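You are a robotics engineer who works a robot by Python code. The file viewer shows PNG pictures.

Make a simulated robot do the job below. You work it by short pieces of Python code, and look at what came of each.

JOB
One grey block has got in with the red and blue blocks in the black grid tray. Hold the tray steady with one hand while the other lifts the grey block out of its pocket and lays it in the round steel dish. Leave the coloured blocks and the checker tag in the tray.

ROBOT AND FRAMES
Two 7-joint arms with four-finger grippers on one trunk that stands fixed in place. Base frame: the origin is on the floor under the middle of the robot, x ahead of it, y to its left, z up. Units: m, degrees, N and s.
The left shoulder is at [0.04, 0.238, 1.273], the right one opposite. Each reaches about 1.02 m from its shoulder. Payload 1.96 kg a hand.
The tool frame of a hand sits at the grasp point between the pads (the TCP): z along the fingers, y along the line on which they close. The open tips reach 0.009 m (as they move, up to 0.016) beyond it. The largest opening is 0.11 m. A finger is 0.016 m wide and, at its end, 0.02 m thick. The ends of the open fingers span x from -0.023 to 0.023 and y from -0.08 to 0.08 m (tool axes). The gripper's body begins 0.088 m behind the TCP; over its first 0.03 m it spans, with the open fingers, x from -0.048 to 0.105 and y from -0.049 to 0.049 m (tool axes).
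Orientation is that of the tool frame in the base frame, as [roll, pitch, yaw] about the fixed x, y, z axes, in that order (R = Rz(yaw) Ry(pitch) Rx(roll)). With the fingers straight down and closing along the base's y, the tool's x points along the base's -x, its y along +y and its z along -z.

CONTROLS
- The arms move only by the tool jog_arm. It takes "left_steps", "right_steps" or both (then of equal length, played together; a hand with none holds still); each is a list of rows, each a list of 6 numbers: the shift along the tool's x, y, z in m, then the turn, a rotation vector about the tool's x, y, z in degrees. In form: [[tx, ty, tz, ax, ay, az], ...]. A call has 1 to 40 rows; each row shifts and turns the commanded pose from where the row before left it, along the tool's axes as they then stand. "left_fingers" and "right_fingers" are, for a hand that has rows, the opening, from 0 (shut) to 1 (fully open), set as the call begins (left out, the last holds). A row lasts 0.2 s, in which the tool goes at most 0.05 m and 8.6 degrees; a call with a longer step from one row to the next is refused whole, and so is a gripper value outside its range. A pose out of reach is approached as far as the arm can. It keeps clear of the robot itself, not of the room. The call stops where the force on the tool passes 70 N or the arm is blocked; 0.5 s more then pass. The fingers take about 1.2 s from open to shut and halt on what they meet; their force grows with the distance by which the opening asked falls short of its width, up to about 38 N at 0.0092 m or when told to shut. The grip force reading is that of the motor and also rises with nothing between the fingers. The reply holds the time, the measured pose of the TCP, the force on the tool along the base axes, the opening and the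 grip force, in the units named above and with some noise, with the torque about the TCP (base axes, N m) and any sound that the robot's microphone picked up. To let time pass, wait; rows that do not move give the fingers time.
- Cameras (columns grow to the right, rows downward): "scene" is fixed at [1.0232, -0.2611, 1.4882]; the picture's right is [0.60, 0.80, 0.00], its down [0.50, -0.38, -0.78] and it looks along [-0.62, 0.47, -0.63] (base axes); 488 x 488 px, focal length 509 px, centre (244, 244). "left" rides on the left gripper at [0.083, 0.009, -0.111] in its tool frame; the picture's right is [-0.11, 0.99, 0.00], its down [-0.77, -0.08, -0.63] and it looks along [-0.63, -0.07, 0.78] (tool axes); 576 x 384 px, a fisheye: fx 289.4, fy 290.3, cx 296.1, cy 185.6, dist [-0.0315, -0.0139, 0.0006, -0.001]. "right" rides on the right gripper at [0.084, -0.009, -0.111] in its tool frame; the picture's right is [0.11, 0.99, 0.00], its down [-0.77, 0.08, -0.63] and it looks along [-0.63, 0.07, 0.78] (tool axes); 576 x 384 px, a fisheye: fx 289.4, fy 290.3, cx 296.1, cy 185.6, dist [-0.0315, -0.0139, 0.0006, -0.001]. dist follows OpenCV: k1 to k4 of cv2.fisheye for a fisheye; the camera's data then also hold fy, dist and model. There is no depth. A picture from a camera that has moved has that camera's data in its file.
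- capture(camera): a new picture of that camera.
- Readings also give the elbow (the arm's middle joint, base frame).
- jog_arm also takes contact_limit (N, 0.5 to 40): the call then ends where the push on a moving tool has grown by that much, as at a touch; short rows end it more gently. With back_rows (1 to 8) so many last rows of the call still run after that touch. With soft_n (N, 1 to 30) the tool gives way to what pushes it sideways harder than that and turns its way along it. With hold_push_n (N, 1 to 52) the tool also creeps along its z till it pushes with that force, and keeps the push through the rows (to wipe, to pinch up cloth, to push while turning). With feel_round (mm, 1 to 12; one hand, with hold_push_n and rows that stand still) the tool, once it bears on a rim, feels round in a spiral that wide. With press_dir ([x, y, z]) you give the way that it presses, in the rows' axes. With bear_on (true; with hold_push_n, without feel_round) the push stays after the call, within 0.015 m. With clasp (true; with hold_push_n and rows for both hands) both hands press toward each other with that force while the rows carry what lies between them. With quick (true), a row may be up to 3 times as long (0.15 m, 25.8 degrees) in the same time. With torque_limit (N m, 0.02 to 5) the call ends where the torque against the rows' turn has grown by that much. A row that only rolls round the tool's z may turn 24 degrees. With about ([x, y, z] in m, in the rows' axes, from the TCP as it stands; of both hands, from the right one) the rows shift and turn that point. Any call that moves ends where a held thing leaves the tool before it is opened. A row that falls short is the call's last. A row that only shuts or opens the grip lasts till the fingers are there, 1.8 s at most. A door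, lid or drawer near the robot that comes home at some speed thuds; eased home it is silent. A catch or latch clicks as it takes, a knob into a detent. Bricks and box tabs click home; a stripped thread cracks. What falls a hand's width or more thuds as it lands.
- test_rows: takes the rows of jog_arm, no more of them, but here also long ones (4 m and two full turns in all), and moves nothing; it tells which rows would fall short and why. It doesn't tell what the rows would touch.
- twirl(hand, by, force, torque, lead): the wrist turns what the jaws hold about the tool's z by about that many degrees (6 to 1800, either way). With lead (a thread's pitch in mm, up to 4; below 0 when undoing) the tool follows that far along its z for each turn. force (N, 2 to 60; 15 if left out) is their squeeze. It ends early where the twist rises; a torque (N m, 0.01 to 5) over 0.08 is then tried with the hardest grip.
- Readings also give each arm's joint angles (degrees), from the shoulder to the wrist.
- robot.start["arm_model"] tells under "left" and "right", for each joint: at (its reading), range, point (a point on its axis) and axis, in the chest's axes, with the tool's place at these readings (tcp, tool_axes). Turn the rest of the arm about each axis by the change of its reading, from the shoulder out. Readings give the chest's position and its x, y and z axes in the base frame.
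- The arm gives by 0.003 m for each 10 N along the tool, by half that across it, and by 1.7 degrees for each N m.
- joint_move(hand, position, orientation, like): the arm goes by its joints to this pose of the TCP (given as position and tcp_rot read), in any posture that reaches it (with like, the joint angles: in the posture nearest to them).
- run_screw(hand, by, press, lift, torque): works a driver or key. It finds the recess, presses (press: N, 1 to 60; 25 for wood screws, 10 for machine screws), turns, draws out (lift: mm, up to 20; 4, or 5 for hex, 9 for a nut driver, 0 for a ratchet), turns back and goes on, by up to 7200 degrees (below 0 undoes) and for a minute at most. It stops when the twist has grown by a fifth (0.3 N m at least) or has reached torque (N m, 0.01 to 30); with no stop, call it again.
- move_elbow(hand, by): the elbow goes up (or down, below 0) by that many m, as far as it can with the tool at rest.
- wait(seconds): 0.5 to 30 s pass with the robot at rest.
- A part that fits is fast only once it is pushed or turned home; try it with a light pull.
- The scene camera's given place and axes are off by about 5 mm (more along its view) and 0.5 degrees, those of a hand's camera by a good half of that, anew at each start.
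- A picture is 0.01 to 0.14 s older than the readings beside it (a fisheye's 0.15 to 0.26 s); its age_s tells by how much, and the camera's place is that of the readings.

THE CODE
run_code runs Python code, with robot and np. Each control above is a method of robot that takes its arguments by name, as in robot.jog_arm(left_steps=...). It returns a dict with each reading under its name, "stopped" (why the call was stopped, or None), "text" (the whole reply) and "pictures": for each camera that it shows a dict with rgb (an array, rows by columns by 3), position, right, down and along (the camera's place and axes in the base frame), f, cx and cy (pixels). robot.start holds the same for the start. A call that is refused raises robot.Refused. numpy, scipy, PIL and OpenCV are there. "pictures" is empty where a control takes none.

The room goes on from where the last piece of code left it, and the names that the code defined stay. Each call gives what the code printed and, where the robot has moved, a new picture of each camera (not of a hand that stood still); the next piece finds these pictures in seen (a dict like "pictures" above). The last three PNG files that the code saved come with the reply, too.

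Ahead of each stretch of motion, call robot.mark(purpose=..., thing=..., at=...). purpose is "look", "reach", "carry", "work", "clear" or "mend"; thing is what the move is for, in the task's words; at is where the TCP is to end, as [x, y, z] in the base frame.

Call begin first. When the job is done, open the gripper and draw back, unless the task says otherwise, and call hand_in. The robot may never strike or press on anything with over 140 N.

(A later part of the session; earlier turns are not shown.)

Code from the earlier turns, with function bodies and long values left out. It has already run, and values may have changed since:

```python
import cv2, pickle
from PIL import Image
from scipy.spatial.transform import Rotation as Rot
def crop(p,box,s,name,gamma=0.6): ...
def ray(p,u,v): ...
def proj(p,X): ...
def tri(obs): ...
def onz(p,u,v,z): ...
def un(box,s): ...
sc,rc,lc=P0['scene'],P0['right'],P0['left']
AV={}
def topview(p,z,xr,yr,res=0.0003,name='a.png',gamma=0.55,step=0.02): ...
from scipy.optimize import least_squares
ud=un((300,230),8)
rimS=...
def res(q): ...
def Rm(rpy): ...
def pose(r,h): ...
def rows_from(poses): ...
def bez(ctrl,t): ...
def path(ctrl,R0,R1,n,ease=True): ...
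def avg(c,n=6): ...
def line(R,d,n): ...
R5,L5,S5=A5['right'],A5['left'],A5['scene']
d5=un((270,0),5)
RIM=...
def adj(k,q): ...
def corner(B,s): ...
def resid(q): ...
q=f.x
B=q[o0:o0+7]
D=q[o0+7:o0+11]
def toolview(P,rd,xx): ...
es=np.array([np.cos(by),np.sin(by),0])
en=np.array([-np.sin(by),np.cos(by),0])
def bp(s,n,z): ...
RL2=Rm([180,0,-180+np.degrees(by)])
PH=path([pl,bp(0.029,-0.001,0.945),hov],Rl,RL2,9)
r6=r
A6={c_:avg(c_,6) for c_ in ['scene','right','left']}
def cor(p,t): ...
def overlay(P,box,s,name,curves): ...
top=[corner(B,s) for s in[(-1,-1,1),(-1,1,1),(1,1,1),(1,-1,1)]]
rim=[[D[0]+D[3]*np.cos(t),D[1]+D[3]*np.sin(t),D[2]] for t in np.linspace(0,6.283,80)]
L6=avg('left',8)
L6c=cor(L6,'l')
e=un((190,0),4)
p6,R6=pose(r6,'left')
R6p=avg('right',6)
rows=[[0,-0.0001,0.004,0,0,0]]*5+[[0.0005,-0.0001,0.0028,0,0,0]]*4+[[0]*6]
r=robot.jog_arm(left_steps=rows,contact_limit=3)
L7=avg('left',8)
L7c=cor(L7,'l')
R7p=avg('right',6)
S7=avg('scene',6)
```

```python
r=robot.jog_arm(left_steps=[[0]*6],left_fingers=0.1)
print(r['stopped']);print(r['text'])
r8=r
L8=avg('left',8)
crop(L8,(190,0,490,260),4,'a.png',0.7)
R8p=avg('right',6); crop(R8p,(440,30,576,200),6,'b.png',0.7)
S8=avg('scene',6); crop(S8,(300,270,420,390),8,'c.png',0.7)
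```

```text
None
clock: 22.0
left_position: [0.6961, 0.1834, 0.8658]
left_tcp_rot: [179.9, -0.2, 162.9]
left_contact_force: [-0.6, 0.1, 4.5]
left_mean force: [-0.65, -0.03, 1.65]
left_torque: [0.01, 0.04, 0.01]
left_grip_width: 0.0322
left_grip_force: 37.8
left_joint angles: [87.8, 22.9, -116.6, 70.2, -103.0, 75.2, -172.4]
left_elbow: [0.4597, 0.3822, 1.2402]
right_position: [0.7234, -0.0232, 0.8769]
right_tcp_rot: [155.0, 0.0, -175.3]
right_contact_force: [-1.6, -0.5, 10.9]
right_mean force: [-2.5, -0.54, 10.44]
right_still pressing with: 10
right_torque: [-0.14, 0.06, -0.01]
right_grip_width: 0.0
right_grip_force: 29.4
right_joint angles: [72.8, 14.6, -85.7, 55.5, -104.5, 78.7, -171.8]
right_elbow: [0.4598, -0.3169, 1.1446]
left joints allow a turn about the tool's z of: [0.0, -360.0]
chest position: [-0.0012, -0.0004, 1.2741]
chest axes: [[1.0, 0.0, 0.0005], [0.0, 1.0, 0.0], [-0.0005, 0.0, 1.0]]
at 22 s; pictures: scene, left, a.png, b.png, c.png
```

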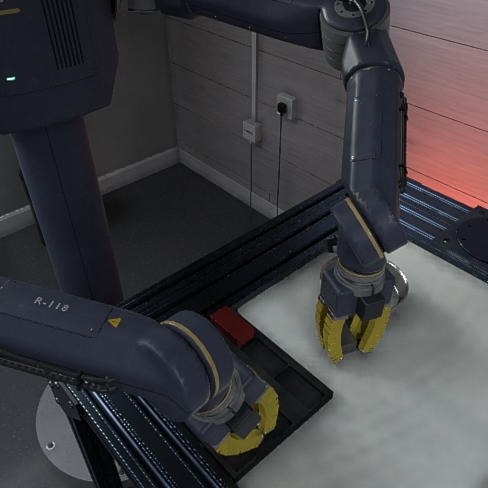

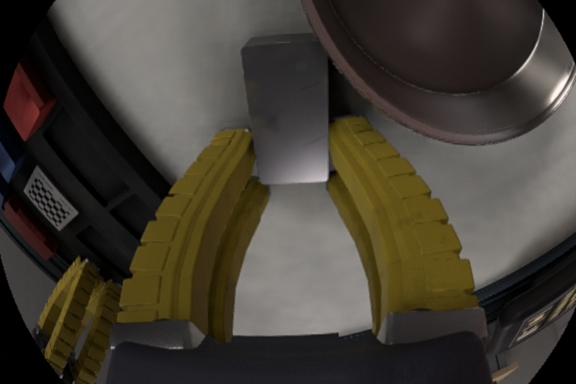

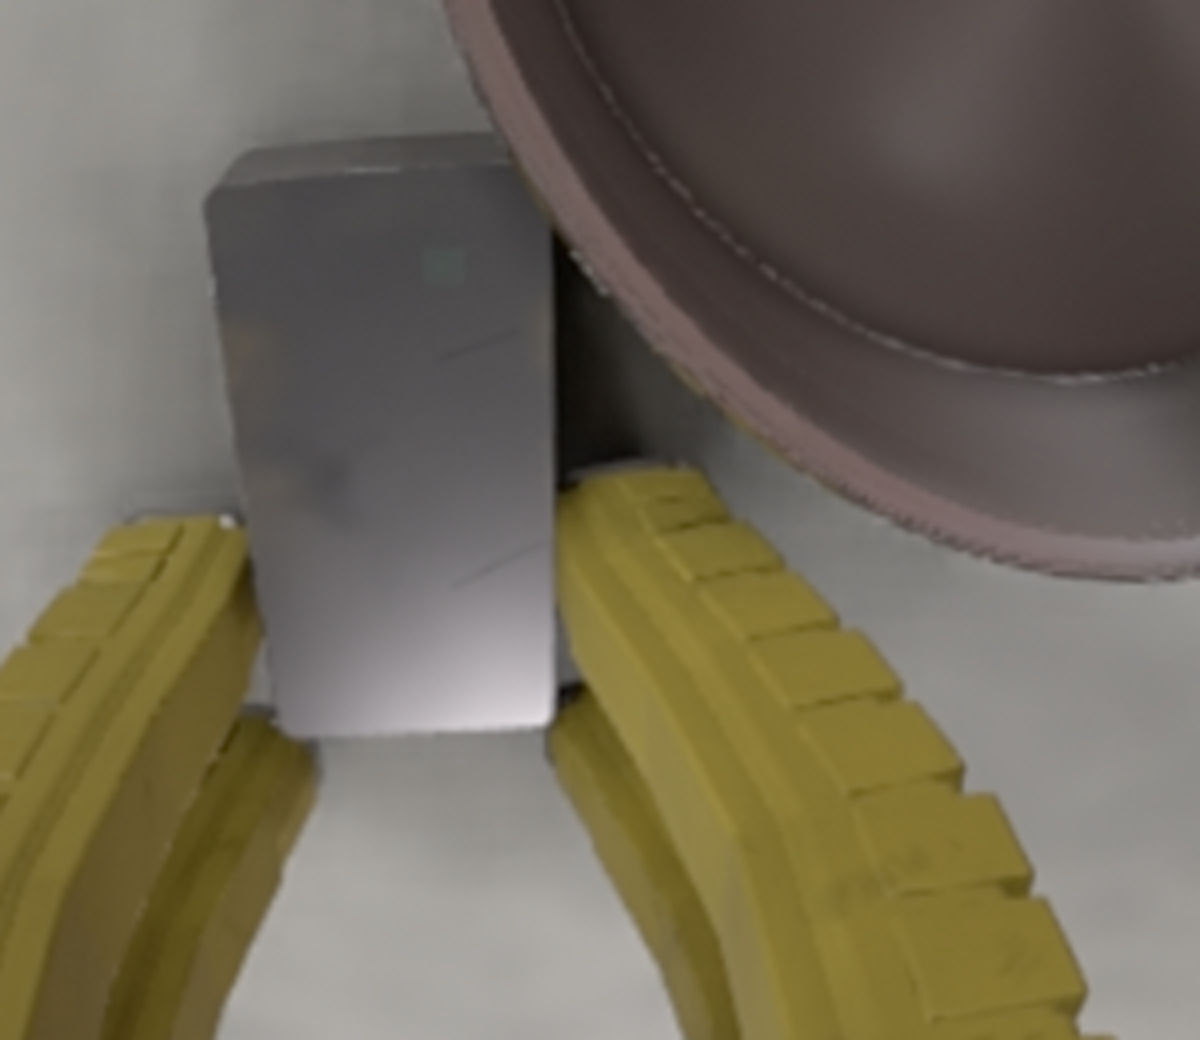

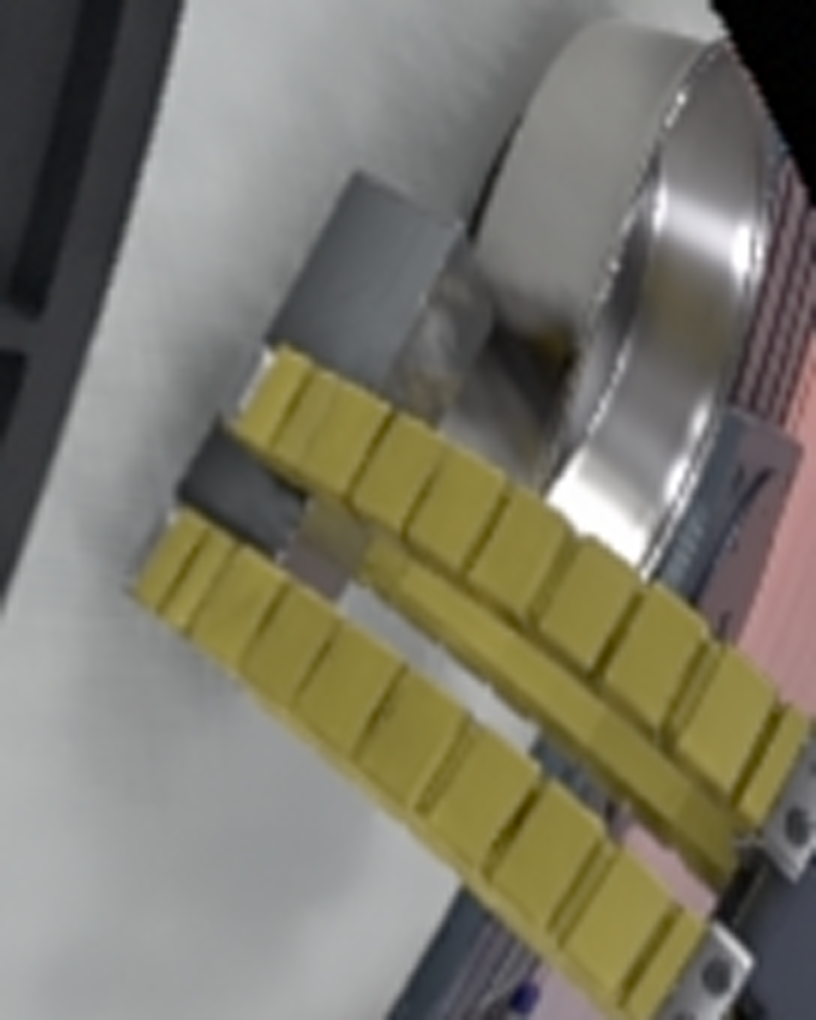

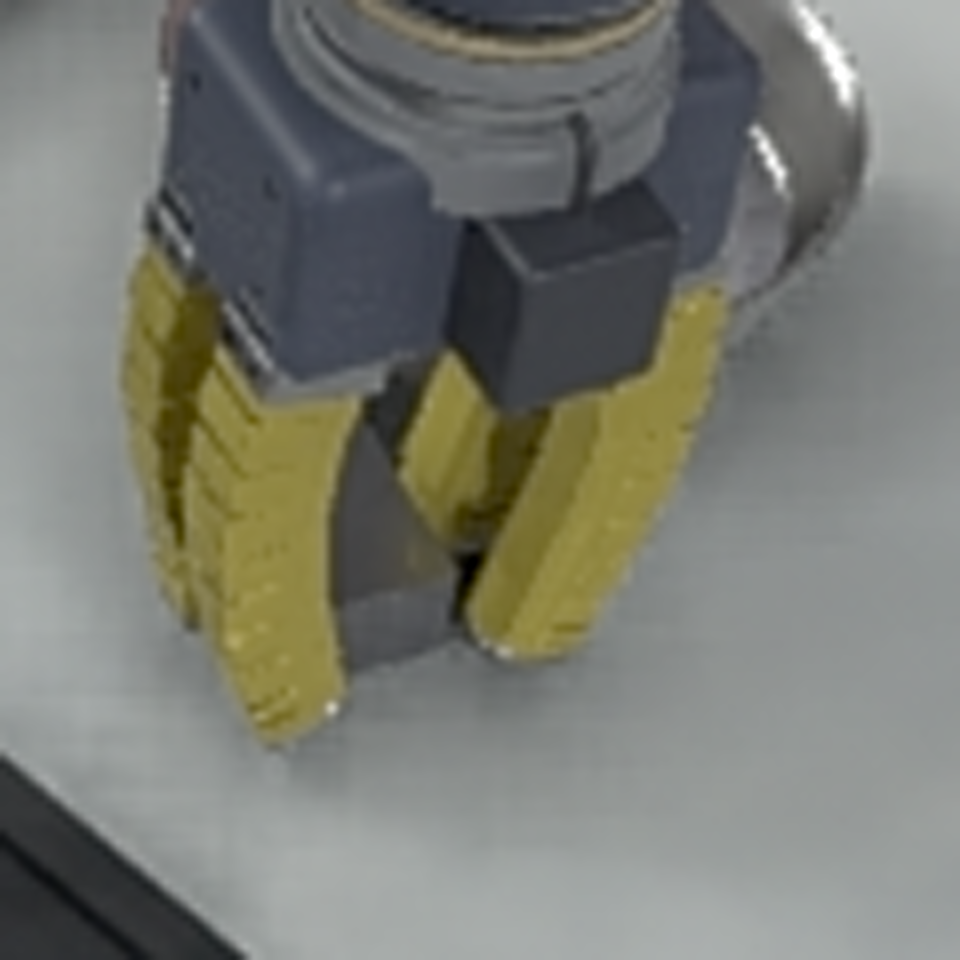

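```python
robot.mark(purpose="mend",thing="grey block",at=[0.699,0.172,0.888])
pl,_=pose(r8,'left')
PU=path([pl,pl+[0.003,-0.011,0.008],pl+[0.003,-0.011,0.024]],RL2,RL2,6)
r=robot.jog_arm(left_steps=rows_from(PU)+[[0]*6]*2)
print(r['stopped']);print(r['text'])
r9=r
L9=avg('left',8)
crop(L9,(190,0,490,260),4,'a.png',0.7)
R9p=avg('right',6); crop(R9p,(440,30,576,200),6,'b.png',0.7)
```

```text
None
clock: 23.7
left_position: [0.6995, 0.1719, 0.8894]
left_tcp_rot: [179.8, 0.0, 162.8]
left_contact_force: [-1.0, 0.4, -0.9]
left_mean force: [0.28, 0.38, -1.77]
left_torque: [-0.03, -0.04, 0.01]
left_grip_width: 0.0322
left_grip_force: 37.3
left_joint angles: [89.8, 22.1, -116.4, 70.9, -102.7, 76.8, -172.0]
left_elbow: [0.4599, 0.3782, 1.2592]
right_position: [0.7235, -0.0232, 0.8769]
right_tcp_rot: [155.0, 0.0, -175.3]
right_contact_force: [-2.6, -1.2, 12.2]
right_mean force: [-2.84, -0.59, 10.41]
right_still pressing with: 10
right_torque: [-0.14, 0.08, -0.03]
right_grip_width: 0.0
right_grip_force: 29.2
right_joint angles: [72.8, 14.6, -85.7, 55.5, -104.5, 78.7, -171.7]
right_elbow: [0.4598, -0.3169, 1.1446]
left joints allow a turn about the tool's z of: [0.0, -360.0]
chest position: [-0.001, -0.0004, 1.2741]
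chest axes: [[1.0, 0.0, 0.0004], [0.0, 1.0, 0.0], [-0.0004, 0.0, 1.0]]
at 24 s; pictures: scene, left, a.png, b.png
```

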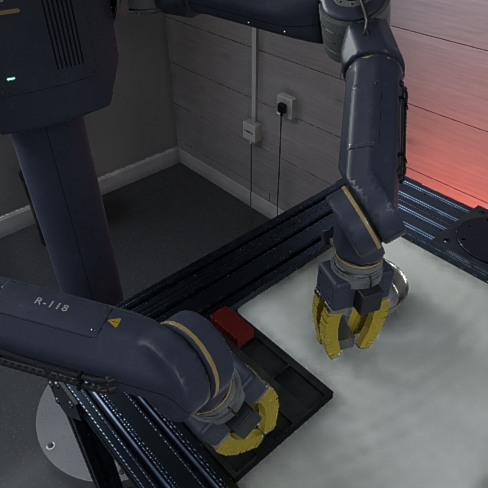

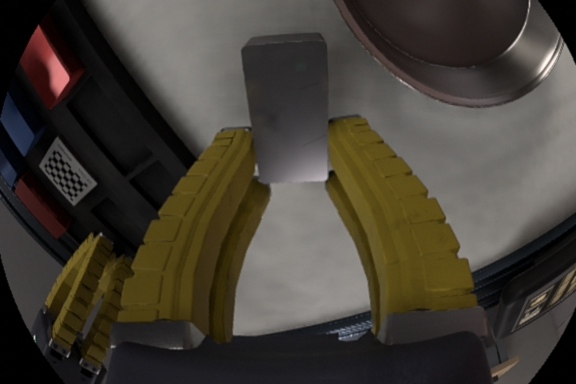

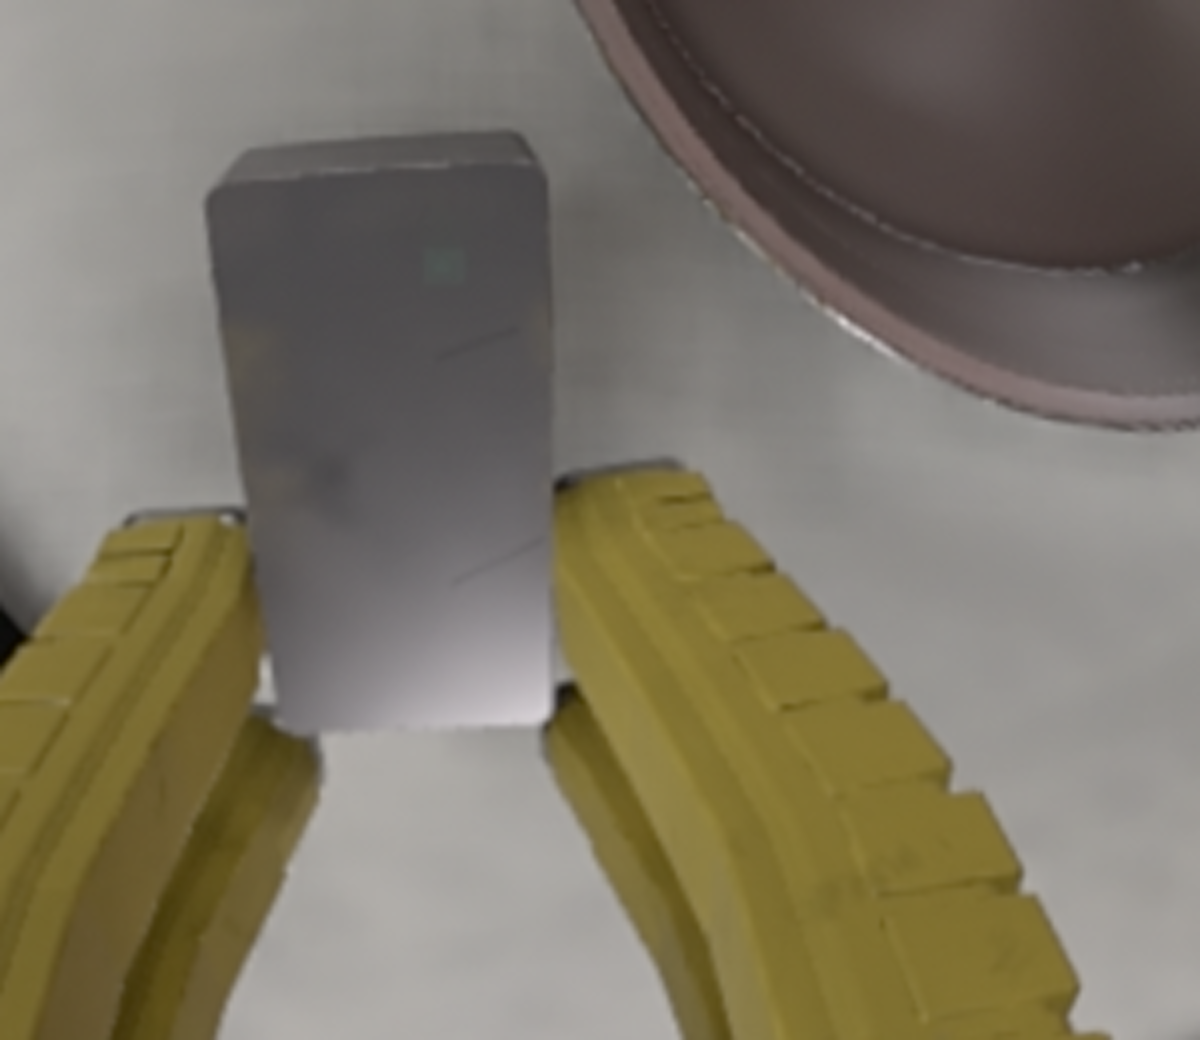

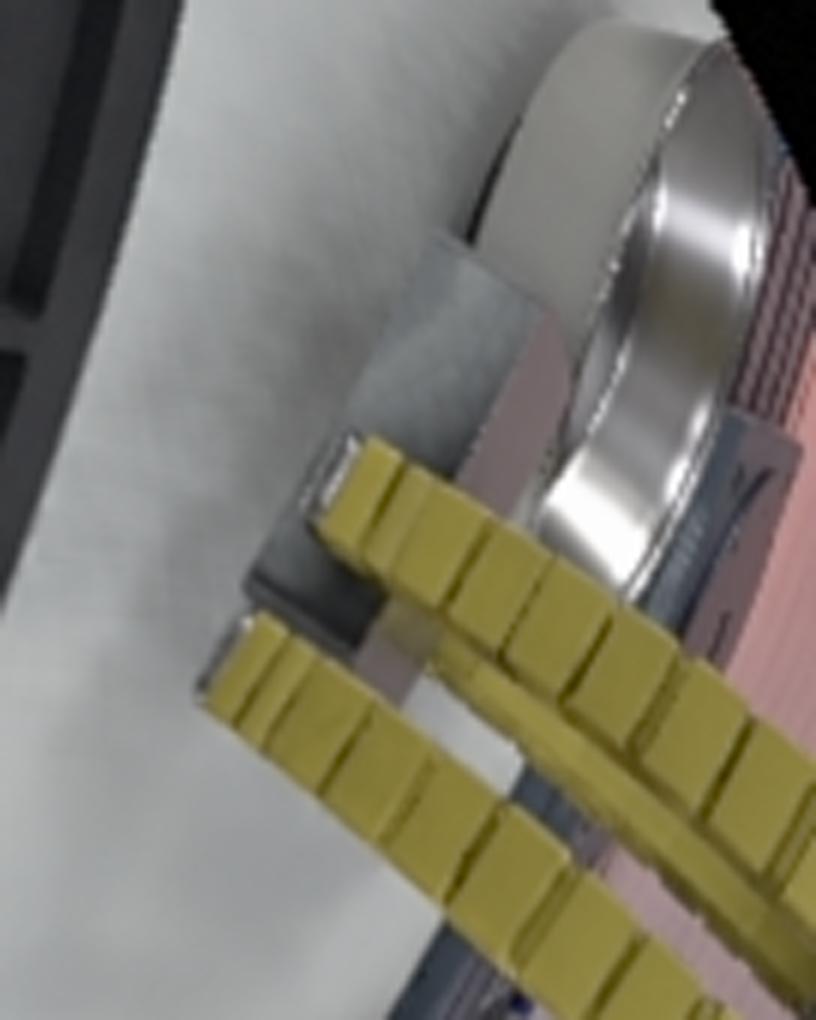

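```python
pl,_=pose(r9,'left')
dc=np.array([D[0],D[1],0])+0.012*es
zz=lambda p,z:np.array([p[0],p[1],z])
PC=path([pl,zz(pl,0.925),zz(pl,0.935),zz(dc,0.935),zz(dc,0.935),zz(dc,0.887)],RL2,RL2,16)
# clearance of block and finger footprints from the rim
foot=[(s,n) for s in np.linspace(-0.063,0.006,15) for n in(-0.017,0,0.017)]+[(s,n) for s in np.linspace(-.023,.023,9) for n in(-.04,-.03,.03,.04)]
cl=[]
for p,_ in PC:
    dr=min(abs(np.hypot(*(p+s*es+n*en)[:2]-D[:2])-0.073) for s,n in foot); dz=max(p[2]-0.017-0.886,0)
    cl.append(np.hypot(dr,dz)); print(p.round(3),round(cl[-1],4))
rows=rows_from(PC); t=robot.test_rows(left_steps=rows)['text']; print(t)
assert min(cl)>0.009 and 'every row' in t
robot.mark(purpose="carry",thing="grey block to the round steel dish",at=zz(dc,0.869).round(4).tolist())
r=robot.jog_arm(left_steps=rows)
print(r['stopped']);print(r['text'])
```

```text
[0.7   0.172 0.889] 0.0116
[0.699 0.172 0.891] 0.0116
[0.699 0.172 0.897] 0.0115
[0.699 0.173 0.906] 0.0106
[0.696 0.178 0.916] 0.0137
[0.691 0.189 0.923] 0.0199
[0.684 0.202 0.927] 0.0241
[0.676 0.216 0.93 ] 0.0265
[0.668 0.231 0.931] 0.0276
[0.66  0.246 0.93 ] 0.0273
[0.652 0.261 0.928] 0.0255
[0.646 0.274 0.924] 0.0216
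[0.641 0.283 0.915] 0.0197
[0.639 0.286 0.904] 0.0192
[0.639 0.286 0.895] 0.0193
[0.639 0.286 0.889] 0.0192
[0.639 0.286 0.887] 0.0192
every row is in reach
None
clock: 27.2
left_position: [0.641, 0.2873, 0.8864]
left_tcp_rot: [179.8, 0.0, 162.8]
left_contact_force: [0.4, -0.4, -1.3]
left_torque: [-0.04, -0.02, 0.02]
left_grip_width: 0.0322
left_grip_force: 38.1
left_joint angles: [92.4, 37.9, -119.4, 86.3, -106.5, 73.4, -170.6]
left_elbow: [0.4076, 0.487, 1.27]
right_position: [0.7235, -0.0232, 0.8769]
right_tcp_rot: [155.0, 0.0, -175.3]
right_contact_force: [-1.7, -1.2, 11.8]
right_still pressing with: 10
right_torque: [-0.15, 0.04, -0.07]
right_grip_width: 0.0
right_grip_force: 29.2
right_joint angles: [72.8, 14.6, -85.7, 55.5, -104.5, 78.7, -171.7]
right_elbow: [0.4598, -0.3169, 1.1446]
left joints allow a turn about the tool's z of: [0.0, -360.0]
chest position: [-0.001, -0.0004, 1.2741]
chest axes: [[1.0, 0.0, 0.0004], [0.0, 1.0, 0.0], [-0.0004, 0.0, 1.0]]
at 27 s; pictures: scene, left
```

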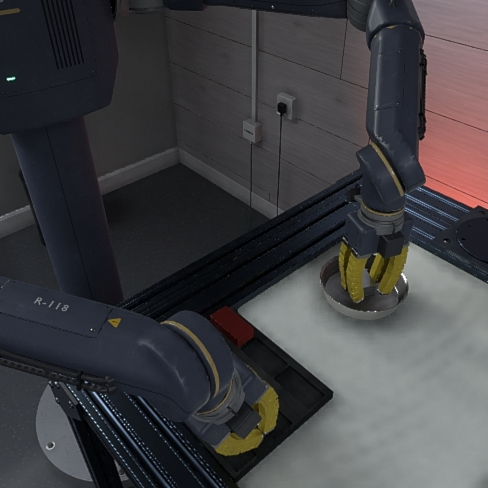

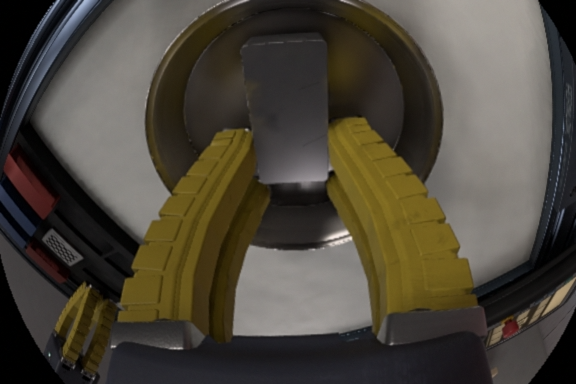

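```python
r=robot.jog_arm(left_steps=[[0.0007,0,0.003,0,0,0]]*3+[[0,0,0.0015,0,0,0]]*11,contact_limit=3)
print(r['stopped']);print(r['text'])
```

```text
stopped in row 4 (left hand): the force on the tool changed by as much as was asked; the commanded pose now lies on the row's line, as far along as the tool got
clock: 28.5
left_position: [0.6371, 0.2881, 0.88]
left_tcp_rot: [179.8, -0.1, 162.8]
left_contact_force: [0.4, -0.1, -0.8]
left_torque: [-0.03, 0.03, 0.04]
left_grip_width: 0.0322
left_grip_force: 37.9
left_joint angles: [91.8, 37.9, -119.5, 86.5, -106.8, 72.9, -170.2]
left_elbow: [0.4068, 0.487, 1.2698]
right_position: [0.7235, -0.0232, 0.8769]
right_tcp_rot: [155.0, 0.0, -175.3]
right_contact_force: [-2.0, -1.9, 11.7]
right_still pressing with: 10
right_torque: [-0.11, 0.07, -0.01]
right_grip_width: 0.0
right_grip_force: 29.5
right_joint angles: [72.8, 14.6, -85.7, 55.5, -104.5, 78.7, -171.7]
right_elbow: [0.4598, -0.3169, 1.1446]
left joints allow a turn about the tool's z of: [0.0, -360.0]
chest position: [-0.0011, -0.0004, 1.2741]
chest axes: [[1.0, 0.0, 0.0004], [0.0, 1.0, 0.0], [-0.0004, 0.0, 1.0]]
stopped in row 4 (left hand): the force on the tool changed by as much as was asked; the commanded pose now lies on the row's line, as far along as the tool got
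at 29 s; pictures: scene, left
```

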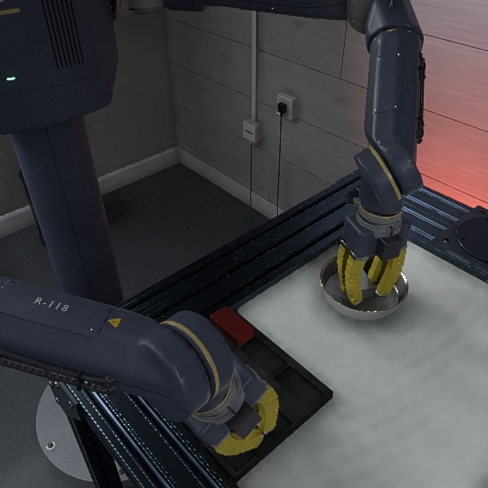

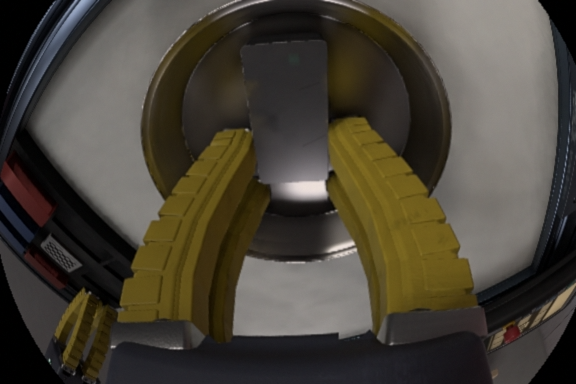

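```python
r11=r
L11=avg('left',8)
A=np.hstack([L9['rgb'][0:240,200:370],L11['rgb'][0:240,200:370]])
crop(A,(0,0,340,240),4,'a.png',0.5)
S11=avg('scene',8); crop(S11,(305,230,425,335),9,'b.png',0.7)
L11c=cor(L11,'l')
crop(L11,(130,0,470,280),3.5,'c.png',0.55)
```

```text
at 29 s; pictures: a.png, b.png, c.png
```

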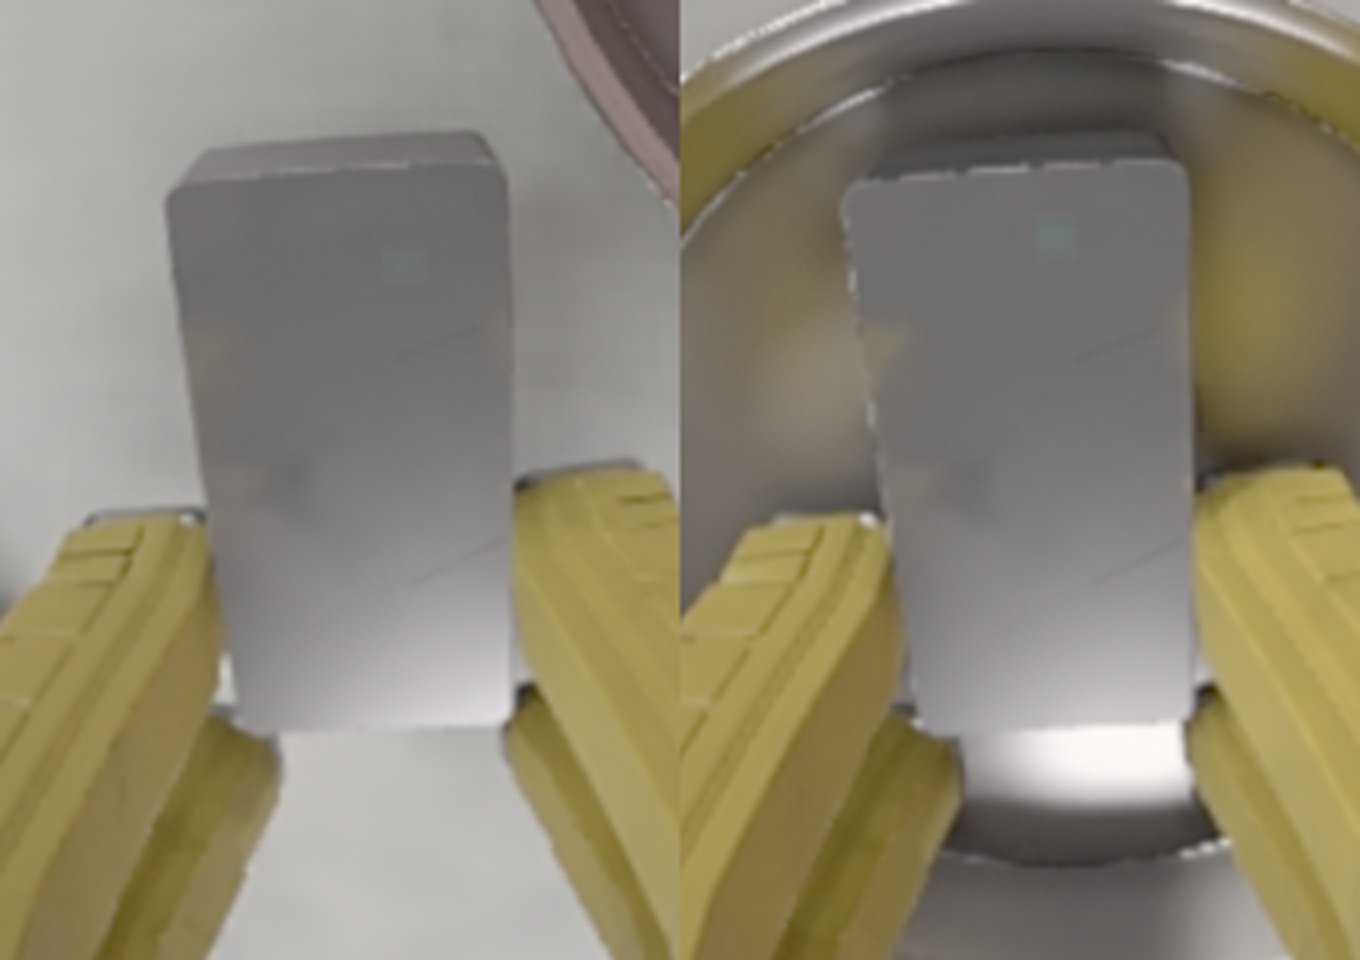

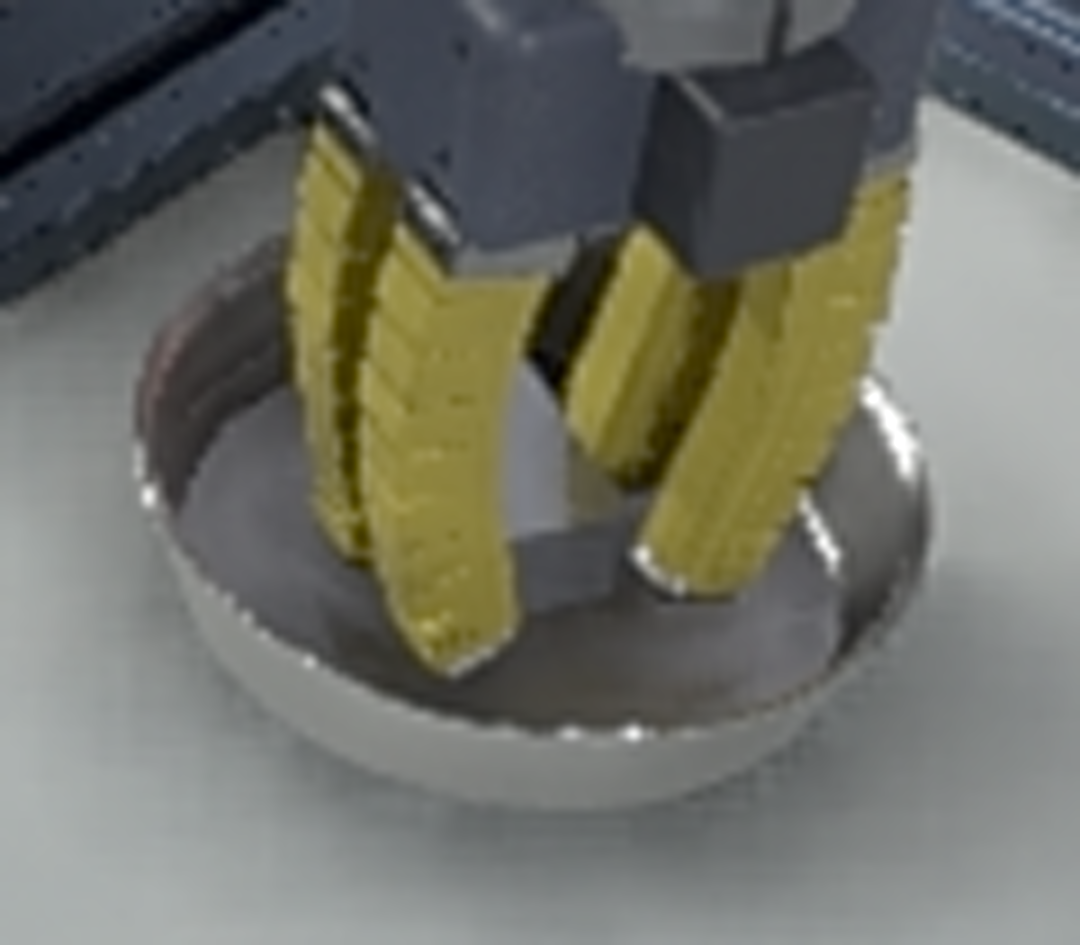

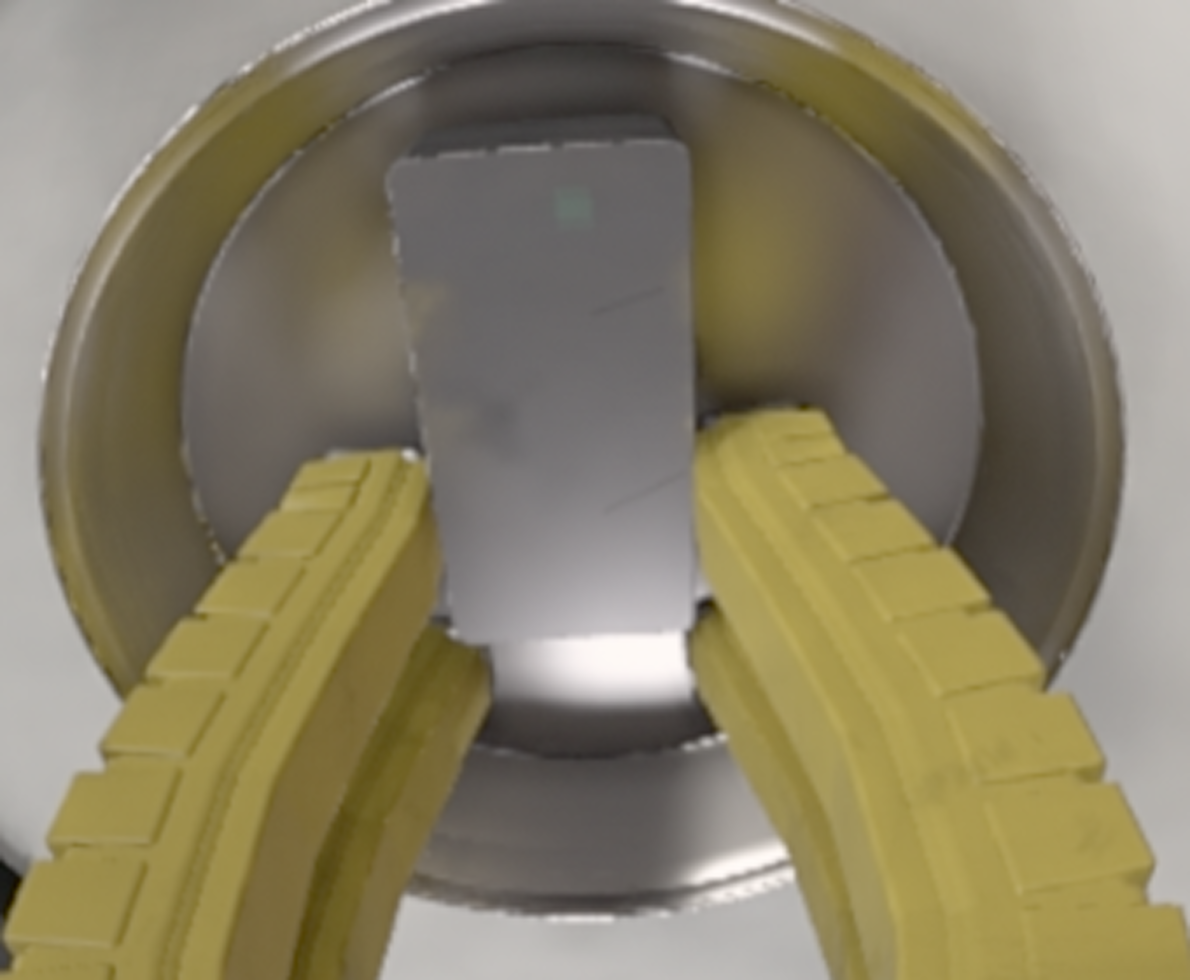

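```python
g=un((130,0),3.5)
fl11=[g(*u) for u in [(183,420),(200,290),(260,190),(340,115),(430,70),(580,42),(700,62),(830,125),(930,230),(978,360),(975,480),(700,742),(580,758),(490,742),(200,520)]]
fl5=[d5(*u) for u in [(290,35),(215,140),(183,260),(195,440),(265,555),(630,673),(740,632),(850,540),(910,420),(930,300),(900,170),(830,55)]]
rim11=[g(*u) for u in [(38,450),(70,290),(150,160),(290,42),(920,45),(1030,160),(1105,320),(1127,470),(1065,660),(700,905),(580,920),(440,900),(90,660)]]
L5c=cor(L5,'l'); Sc=cor(sc,'s'); L0c=cor(AV['left'],'l')
flS=[ud(*u) for u in [(205,440),(243,382),(330,325),(440,310),(610,342),(685,382),(750,440),(785,500)]]
def fit(sets,x0):
    f=least_squares(lambda w:[np.hypot(*(onz(P,*uv,w[2])[:2]-w[:2]))-w[3] for P,pts in sets for uv in pts],x0); return f.x.round(4),np.abs(f.fun).max().round(4)
print(fit([(L11c,fl11),(L5c,fl5)],[.627,.29,.855,.06]))
print(fit([(L11c,fl11),(L5c,fl5),(Sc,flS)],[.627,.29,.855,.06]))
print(fit([(L11c,rim11),(L5c,[u for k,u in RIM if k=='L5']),(Sc,rimS)],[.627,.29,.885,.075]))
```

```text
(array([0.6282, 0.2906, 0.8563, 0.0632]), np.float64(0.0016))
(array([0.6281, 0.2906, 0.8565, 0.0632]), np.float64(0.0018))
(array([0.628 , 0.2907, 0.8859, 0.0745]), np.float64(0.0021))
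at 29 s; pictures: none, as the robot has not moved
```

```python
r=robot.jog_arm(left_steps=[[0]*6]*3,hold_push_n=2)
print(r['stopped']);print(r['text'])
```

```text
None
clock: 29.4
left_position: [0.6371, 0.2881, 0.8799]
left_tcp_rot: [179.8, -0.1, 162.8]
left_contact_force: [2.0, 0.6, 1.5]
left_mean force: [0.05, 0.3, -0.23]
left_torque: [-0.04, 0.08, -0.02]
left_grip_width: 0.0322
left_grip_force: 37.8
left_joint angles: [91.8, 37.9, -119.5, 86.5, -106.8, 72.9, -170.2]
left_elbow: [0.4068, 0.487, 1.2698]
right_position: [0.7235, -0.0232, 0.8769]
right_tcp_rot: [155.0, 0.0, -175.3]
right_contact_force: [-2.6, -0.9, 11.0]
right_mean force: [-2.48, -1.39, 10.27]
right_still pressing with: 10
right_torque: [-0.11, 0.03, -0.02]
right_grip_width: 0.0
right_grip_force: 29.1
right_joint angles: [72.8, 14.6, -85.7, 55.5, -104.5, 78.7, -171.7]
right_elbow: [0.4598, -0.3169, 1.1446]
left joints allow a turn about the tool's z of: [0.0, -360.0]
chest position: [-0.0011, -0.0004, 1.2741]
chest axes: [[1.0, 0.0, 0.0004], [0.0, 1.0, 0.0], [-0.0004, 0.0, 1.0]]
at 29 s; pictures: scene
```

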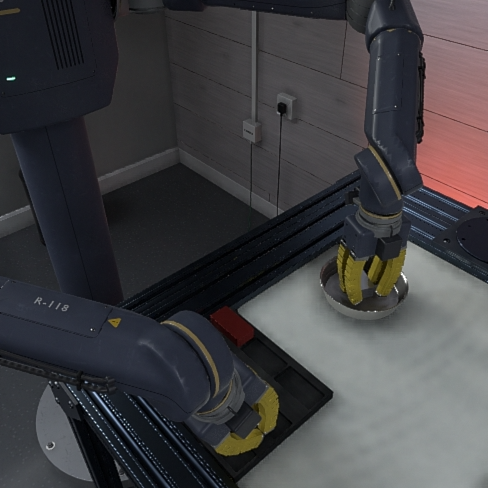

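```python
robot.mark(purpose="clear",thing="grey block",at=[0.637,0.288,0.93])
r=robot.jog_arm(left_steps=[[0]*6],left_fingers=0.44)
print(r['stopped'],r['left_grip_width'],r['left_contact_force'],r['left_position'], 'heard' in r['text'])
assert r['left_grip_width']>0.042
r=robot.jog_arm(left_steps=[[0,0,-d,0,0,0] for d in (0.005,0.012,0.018,0.015)])
print(r['stopped']);print(r['text'])
```

```text
None 0.0491 [-0.1, -0.2, 0.8] [0.6358, 0.288, 0.8791] False
None
clock: 31.5
left_position: [0.6345, 0.2863, 0.9294]
left_tcp_rot: [179.8, 0.0, 162.8]
left_contact_force: [0.2, 0.0, 0.1]
left_torque: [0.0, -0.02, -0.02]
left_grip_width: 0.0491
left_grip_force: 3.6
left_joint angles: [96.7, 39.2, -119.4, 89.8, -105.8, 76.8, -170.9]
left_elbow: [0.4037, 0.497, 1.3006]
right_position: [0.7235, -0.0232, 0.8769]
right_tcp_rot: [155.0, 0.0, -175.3]
right_contact_force: [-1.3, -0.6, 10.7]
right_still pressing with: 10
right_torque: [-0.14, 0.06, -0.01]
right_grip_width: 0.0
right_grip_force: 28.9
right_joint angles: [72.8, 14.6, -85.7, 55.5, -104.5, 78.7, -171.7]
right_elbow: [0.4598, -0.3169, 1.1446]
left joints allow a turn about the tool's z of: [0.0, -360.0]
chest position: [-0.001, -0.0004, 1.2741]
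chest axes: [[1.0, 0.0, 0.0004], [0.0, 1.0, 0.0], [-0.0004, 0.0, 1.0]]
at 32 s; pictures: scene, left
```

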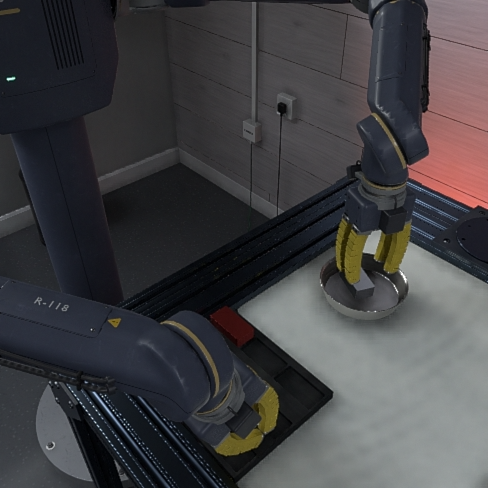

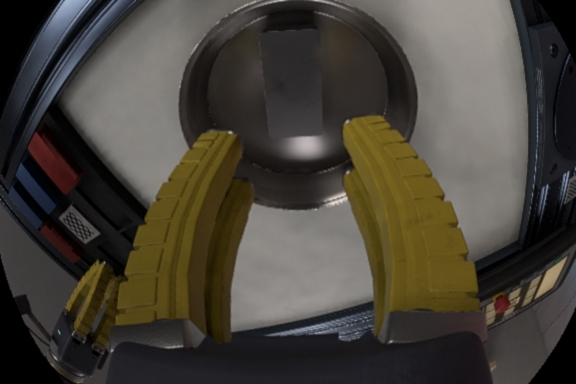

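```python
pl,Rl=pose(r,'left'); pr,Rr=pose(r,'right')
eL=np.array([0.53,0.285,1.09]); eR=np.array([0.53,-0.11,1.10])
def path2(ctrl,R0,R1,n):
    full=path(ctrl,R0,R1,n+2); return [full[0]]+full[3:]
PLb=path2([pl,pl+[0,0,0.10],eL],Rl,Rl,10)
PRb=path2([pr,pr+[0,0,0.12],pr+[-0.05,-0.03,0.20],eR],Rr,Rm([172,0,-170]),10)
rl,rr_=rows_from(PLb),rows_from(PRb)
print([p.round(3).tolist() for p,_ in PRb[:4]],np.linalg.norm(np.array(rr_)[:,:3],axis=1).max())
t=robot.test_rows(left_steps=rl,right_steps=rr_)['text']; print(t); assert 'every row' in t
robot.mark(purpose="clear",thing="black grid tray and round steel dish",at=eR.tolist())
r=robot.jog_arm(left_steps=rl,right_steps=rr_,left_fingers=1,right_fingers=1)
print(r['stopped']);print(r['text'])
SF=avg('scene',8)
crop(np.hstack([AV['scene']['rgb'][230:488,120:430],SF['rgb'][230:488,120:430]]),(0,0,620,258),2.5,'a.png',0.6)
```

```text
[[0.724, -0.023, 0.877], [0.72, -0.025, 0.93], [0.712, -0.03, 0.964], [0.697, -0.037, 1.001]] 0.053559128854175186
every row is in reach
Traceback (most recent call last):
  File "code29", line 12, in <module>
    r=robot.jog_arm(left_steps=rl,right_steps=rr_,left_fingers=1,right_fingers=1)
Refused: row 1 steps farther than a row can; nothing moved
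at 32 s; pictures: scene
```

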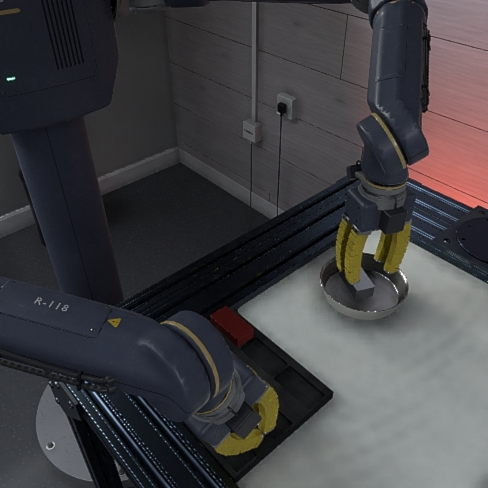

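```python
def path3(ctrl,R0,R1):
    full=path(ctrl,R0,R1,100,ease=False); return [full[i] for i in (0,4,11,20,31,43,55,67,78,87,94,98,100)]
PLb=path3([pl,pl+[0,0,0.10],eL],Rl,Rl)
PRb=path3([pr,pr+[0,0,0.12],pr+[-0.05,-0.03,0.20],eR],Rr,Rm([172,0,-170]))
rl,rr_=rows_from(PLb),rows_from(PRb)
print([p.round(3).tolist() for p,_ in PRb[:4]],np.linalg.norm(np.array(rr_)[:,:3],axis=1).max())
t=robot.test_rows(left_steps=rl,right_steps=rr_)['text']; print(t); assert 'every row' in t
r=robot.jog_arm(left_steps=rl,right_steps=rr_,left_fingers=1,right_fingers=1)
print(r['stopped']);print(r['text'])
SF=avg('scene',8)
crop(np.hstack([AV['scene']['rgb'][230:488,120:430],SF['rgb'][230:488,120:430]]),(0,0,620,258),2.5,'a.png',0.6)
```

```text
[[0.724, -0.023, 0.877], [0.723, -0.023, 0.891], [0.722, -0.024, 0.915], [0.717, -0.027, 0.945]] 0.04111976161976247
every row is in reach
None
clock: 34.4
left_position: [0.5304, 0.2877, 1.0896]
left_tcp_rot: [179.8, 0.1, 162.7]
left_contact_force: [0.3, -0.1, 0.2]
left_torque: [0.0, -0.01, -0.01]
left_grip_width: 0.1102
left_grip_force: 0.1
left_joint angles: [115.8, 49.3, -118.6, 113.2, -104.8, 90.6, -165.8]
left_elbow: [0.3307, 0.5571, 1.394]
right_position: [0.5314, -0.1097, 1.0953]
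right_tcp_rot: [171.7, 0.1, -170.1]
right_contact_force: [-0.4, 0.4, -0.1]
right_torque: [0.01, 0.03, 0.01]
right_grip_width: 0.1097
right_grip_force: 0.1
right_joint angles: [96.5, 35.3, -91.4, 110.7, -111.4, 99.5, -145.3]
right_elbow: [0.4202, -0.4686, 1.3133]
left joints allow a turn about the tool's z of: [0.0, -360.0]
right joints allow a turn about the tool's z of: [350.0, -30.0]
chest position: [0.0005, -0.0006, 1.2733]
chest axes: [[1.0, 0.0, -0.0001], [0.0, 1.0, -0.0001], [0.0001, 0.0001, 1.0]]
at 34 s; pictures: scene, right, left, a.png
```

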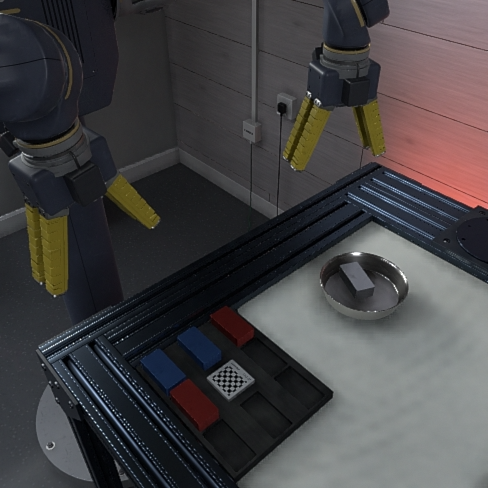

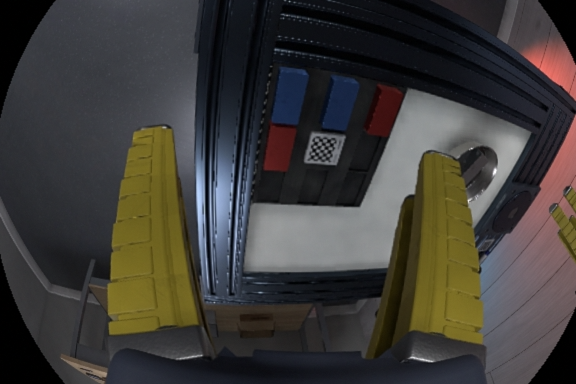

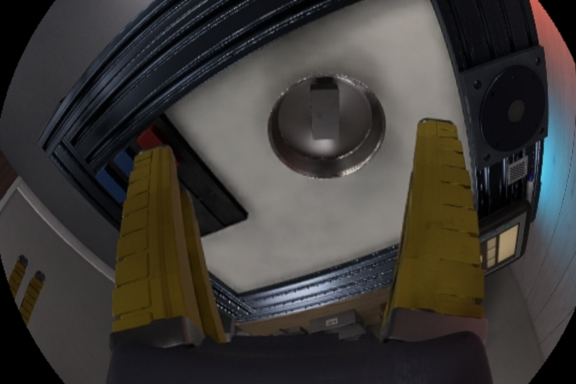

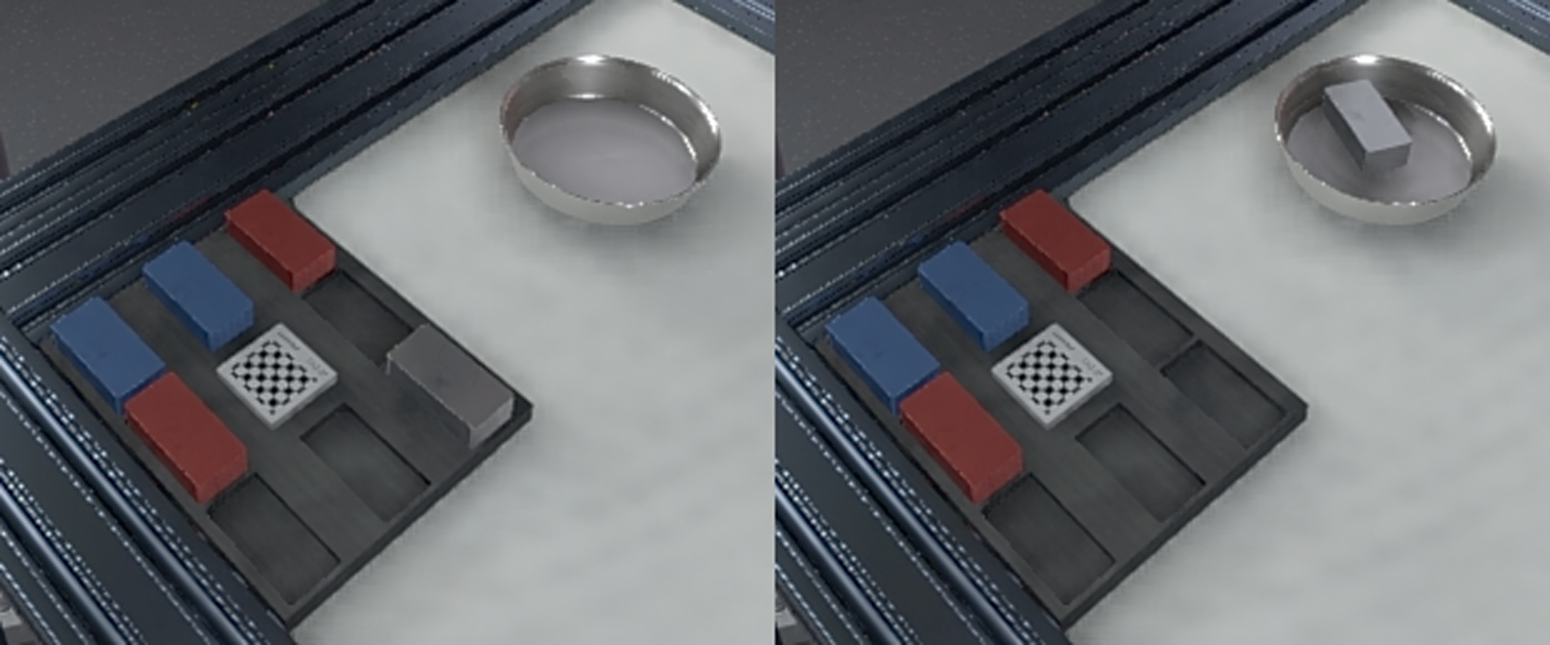

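Request:
hand_in()

```text
Handed in.
```

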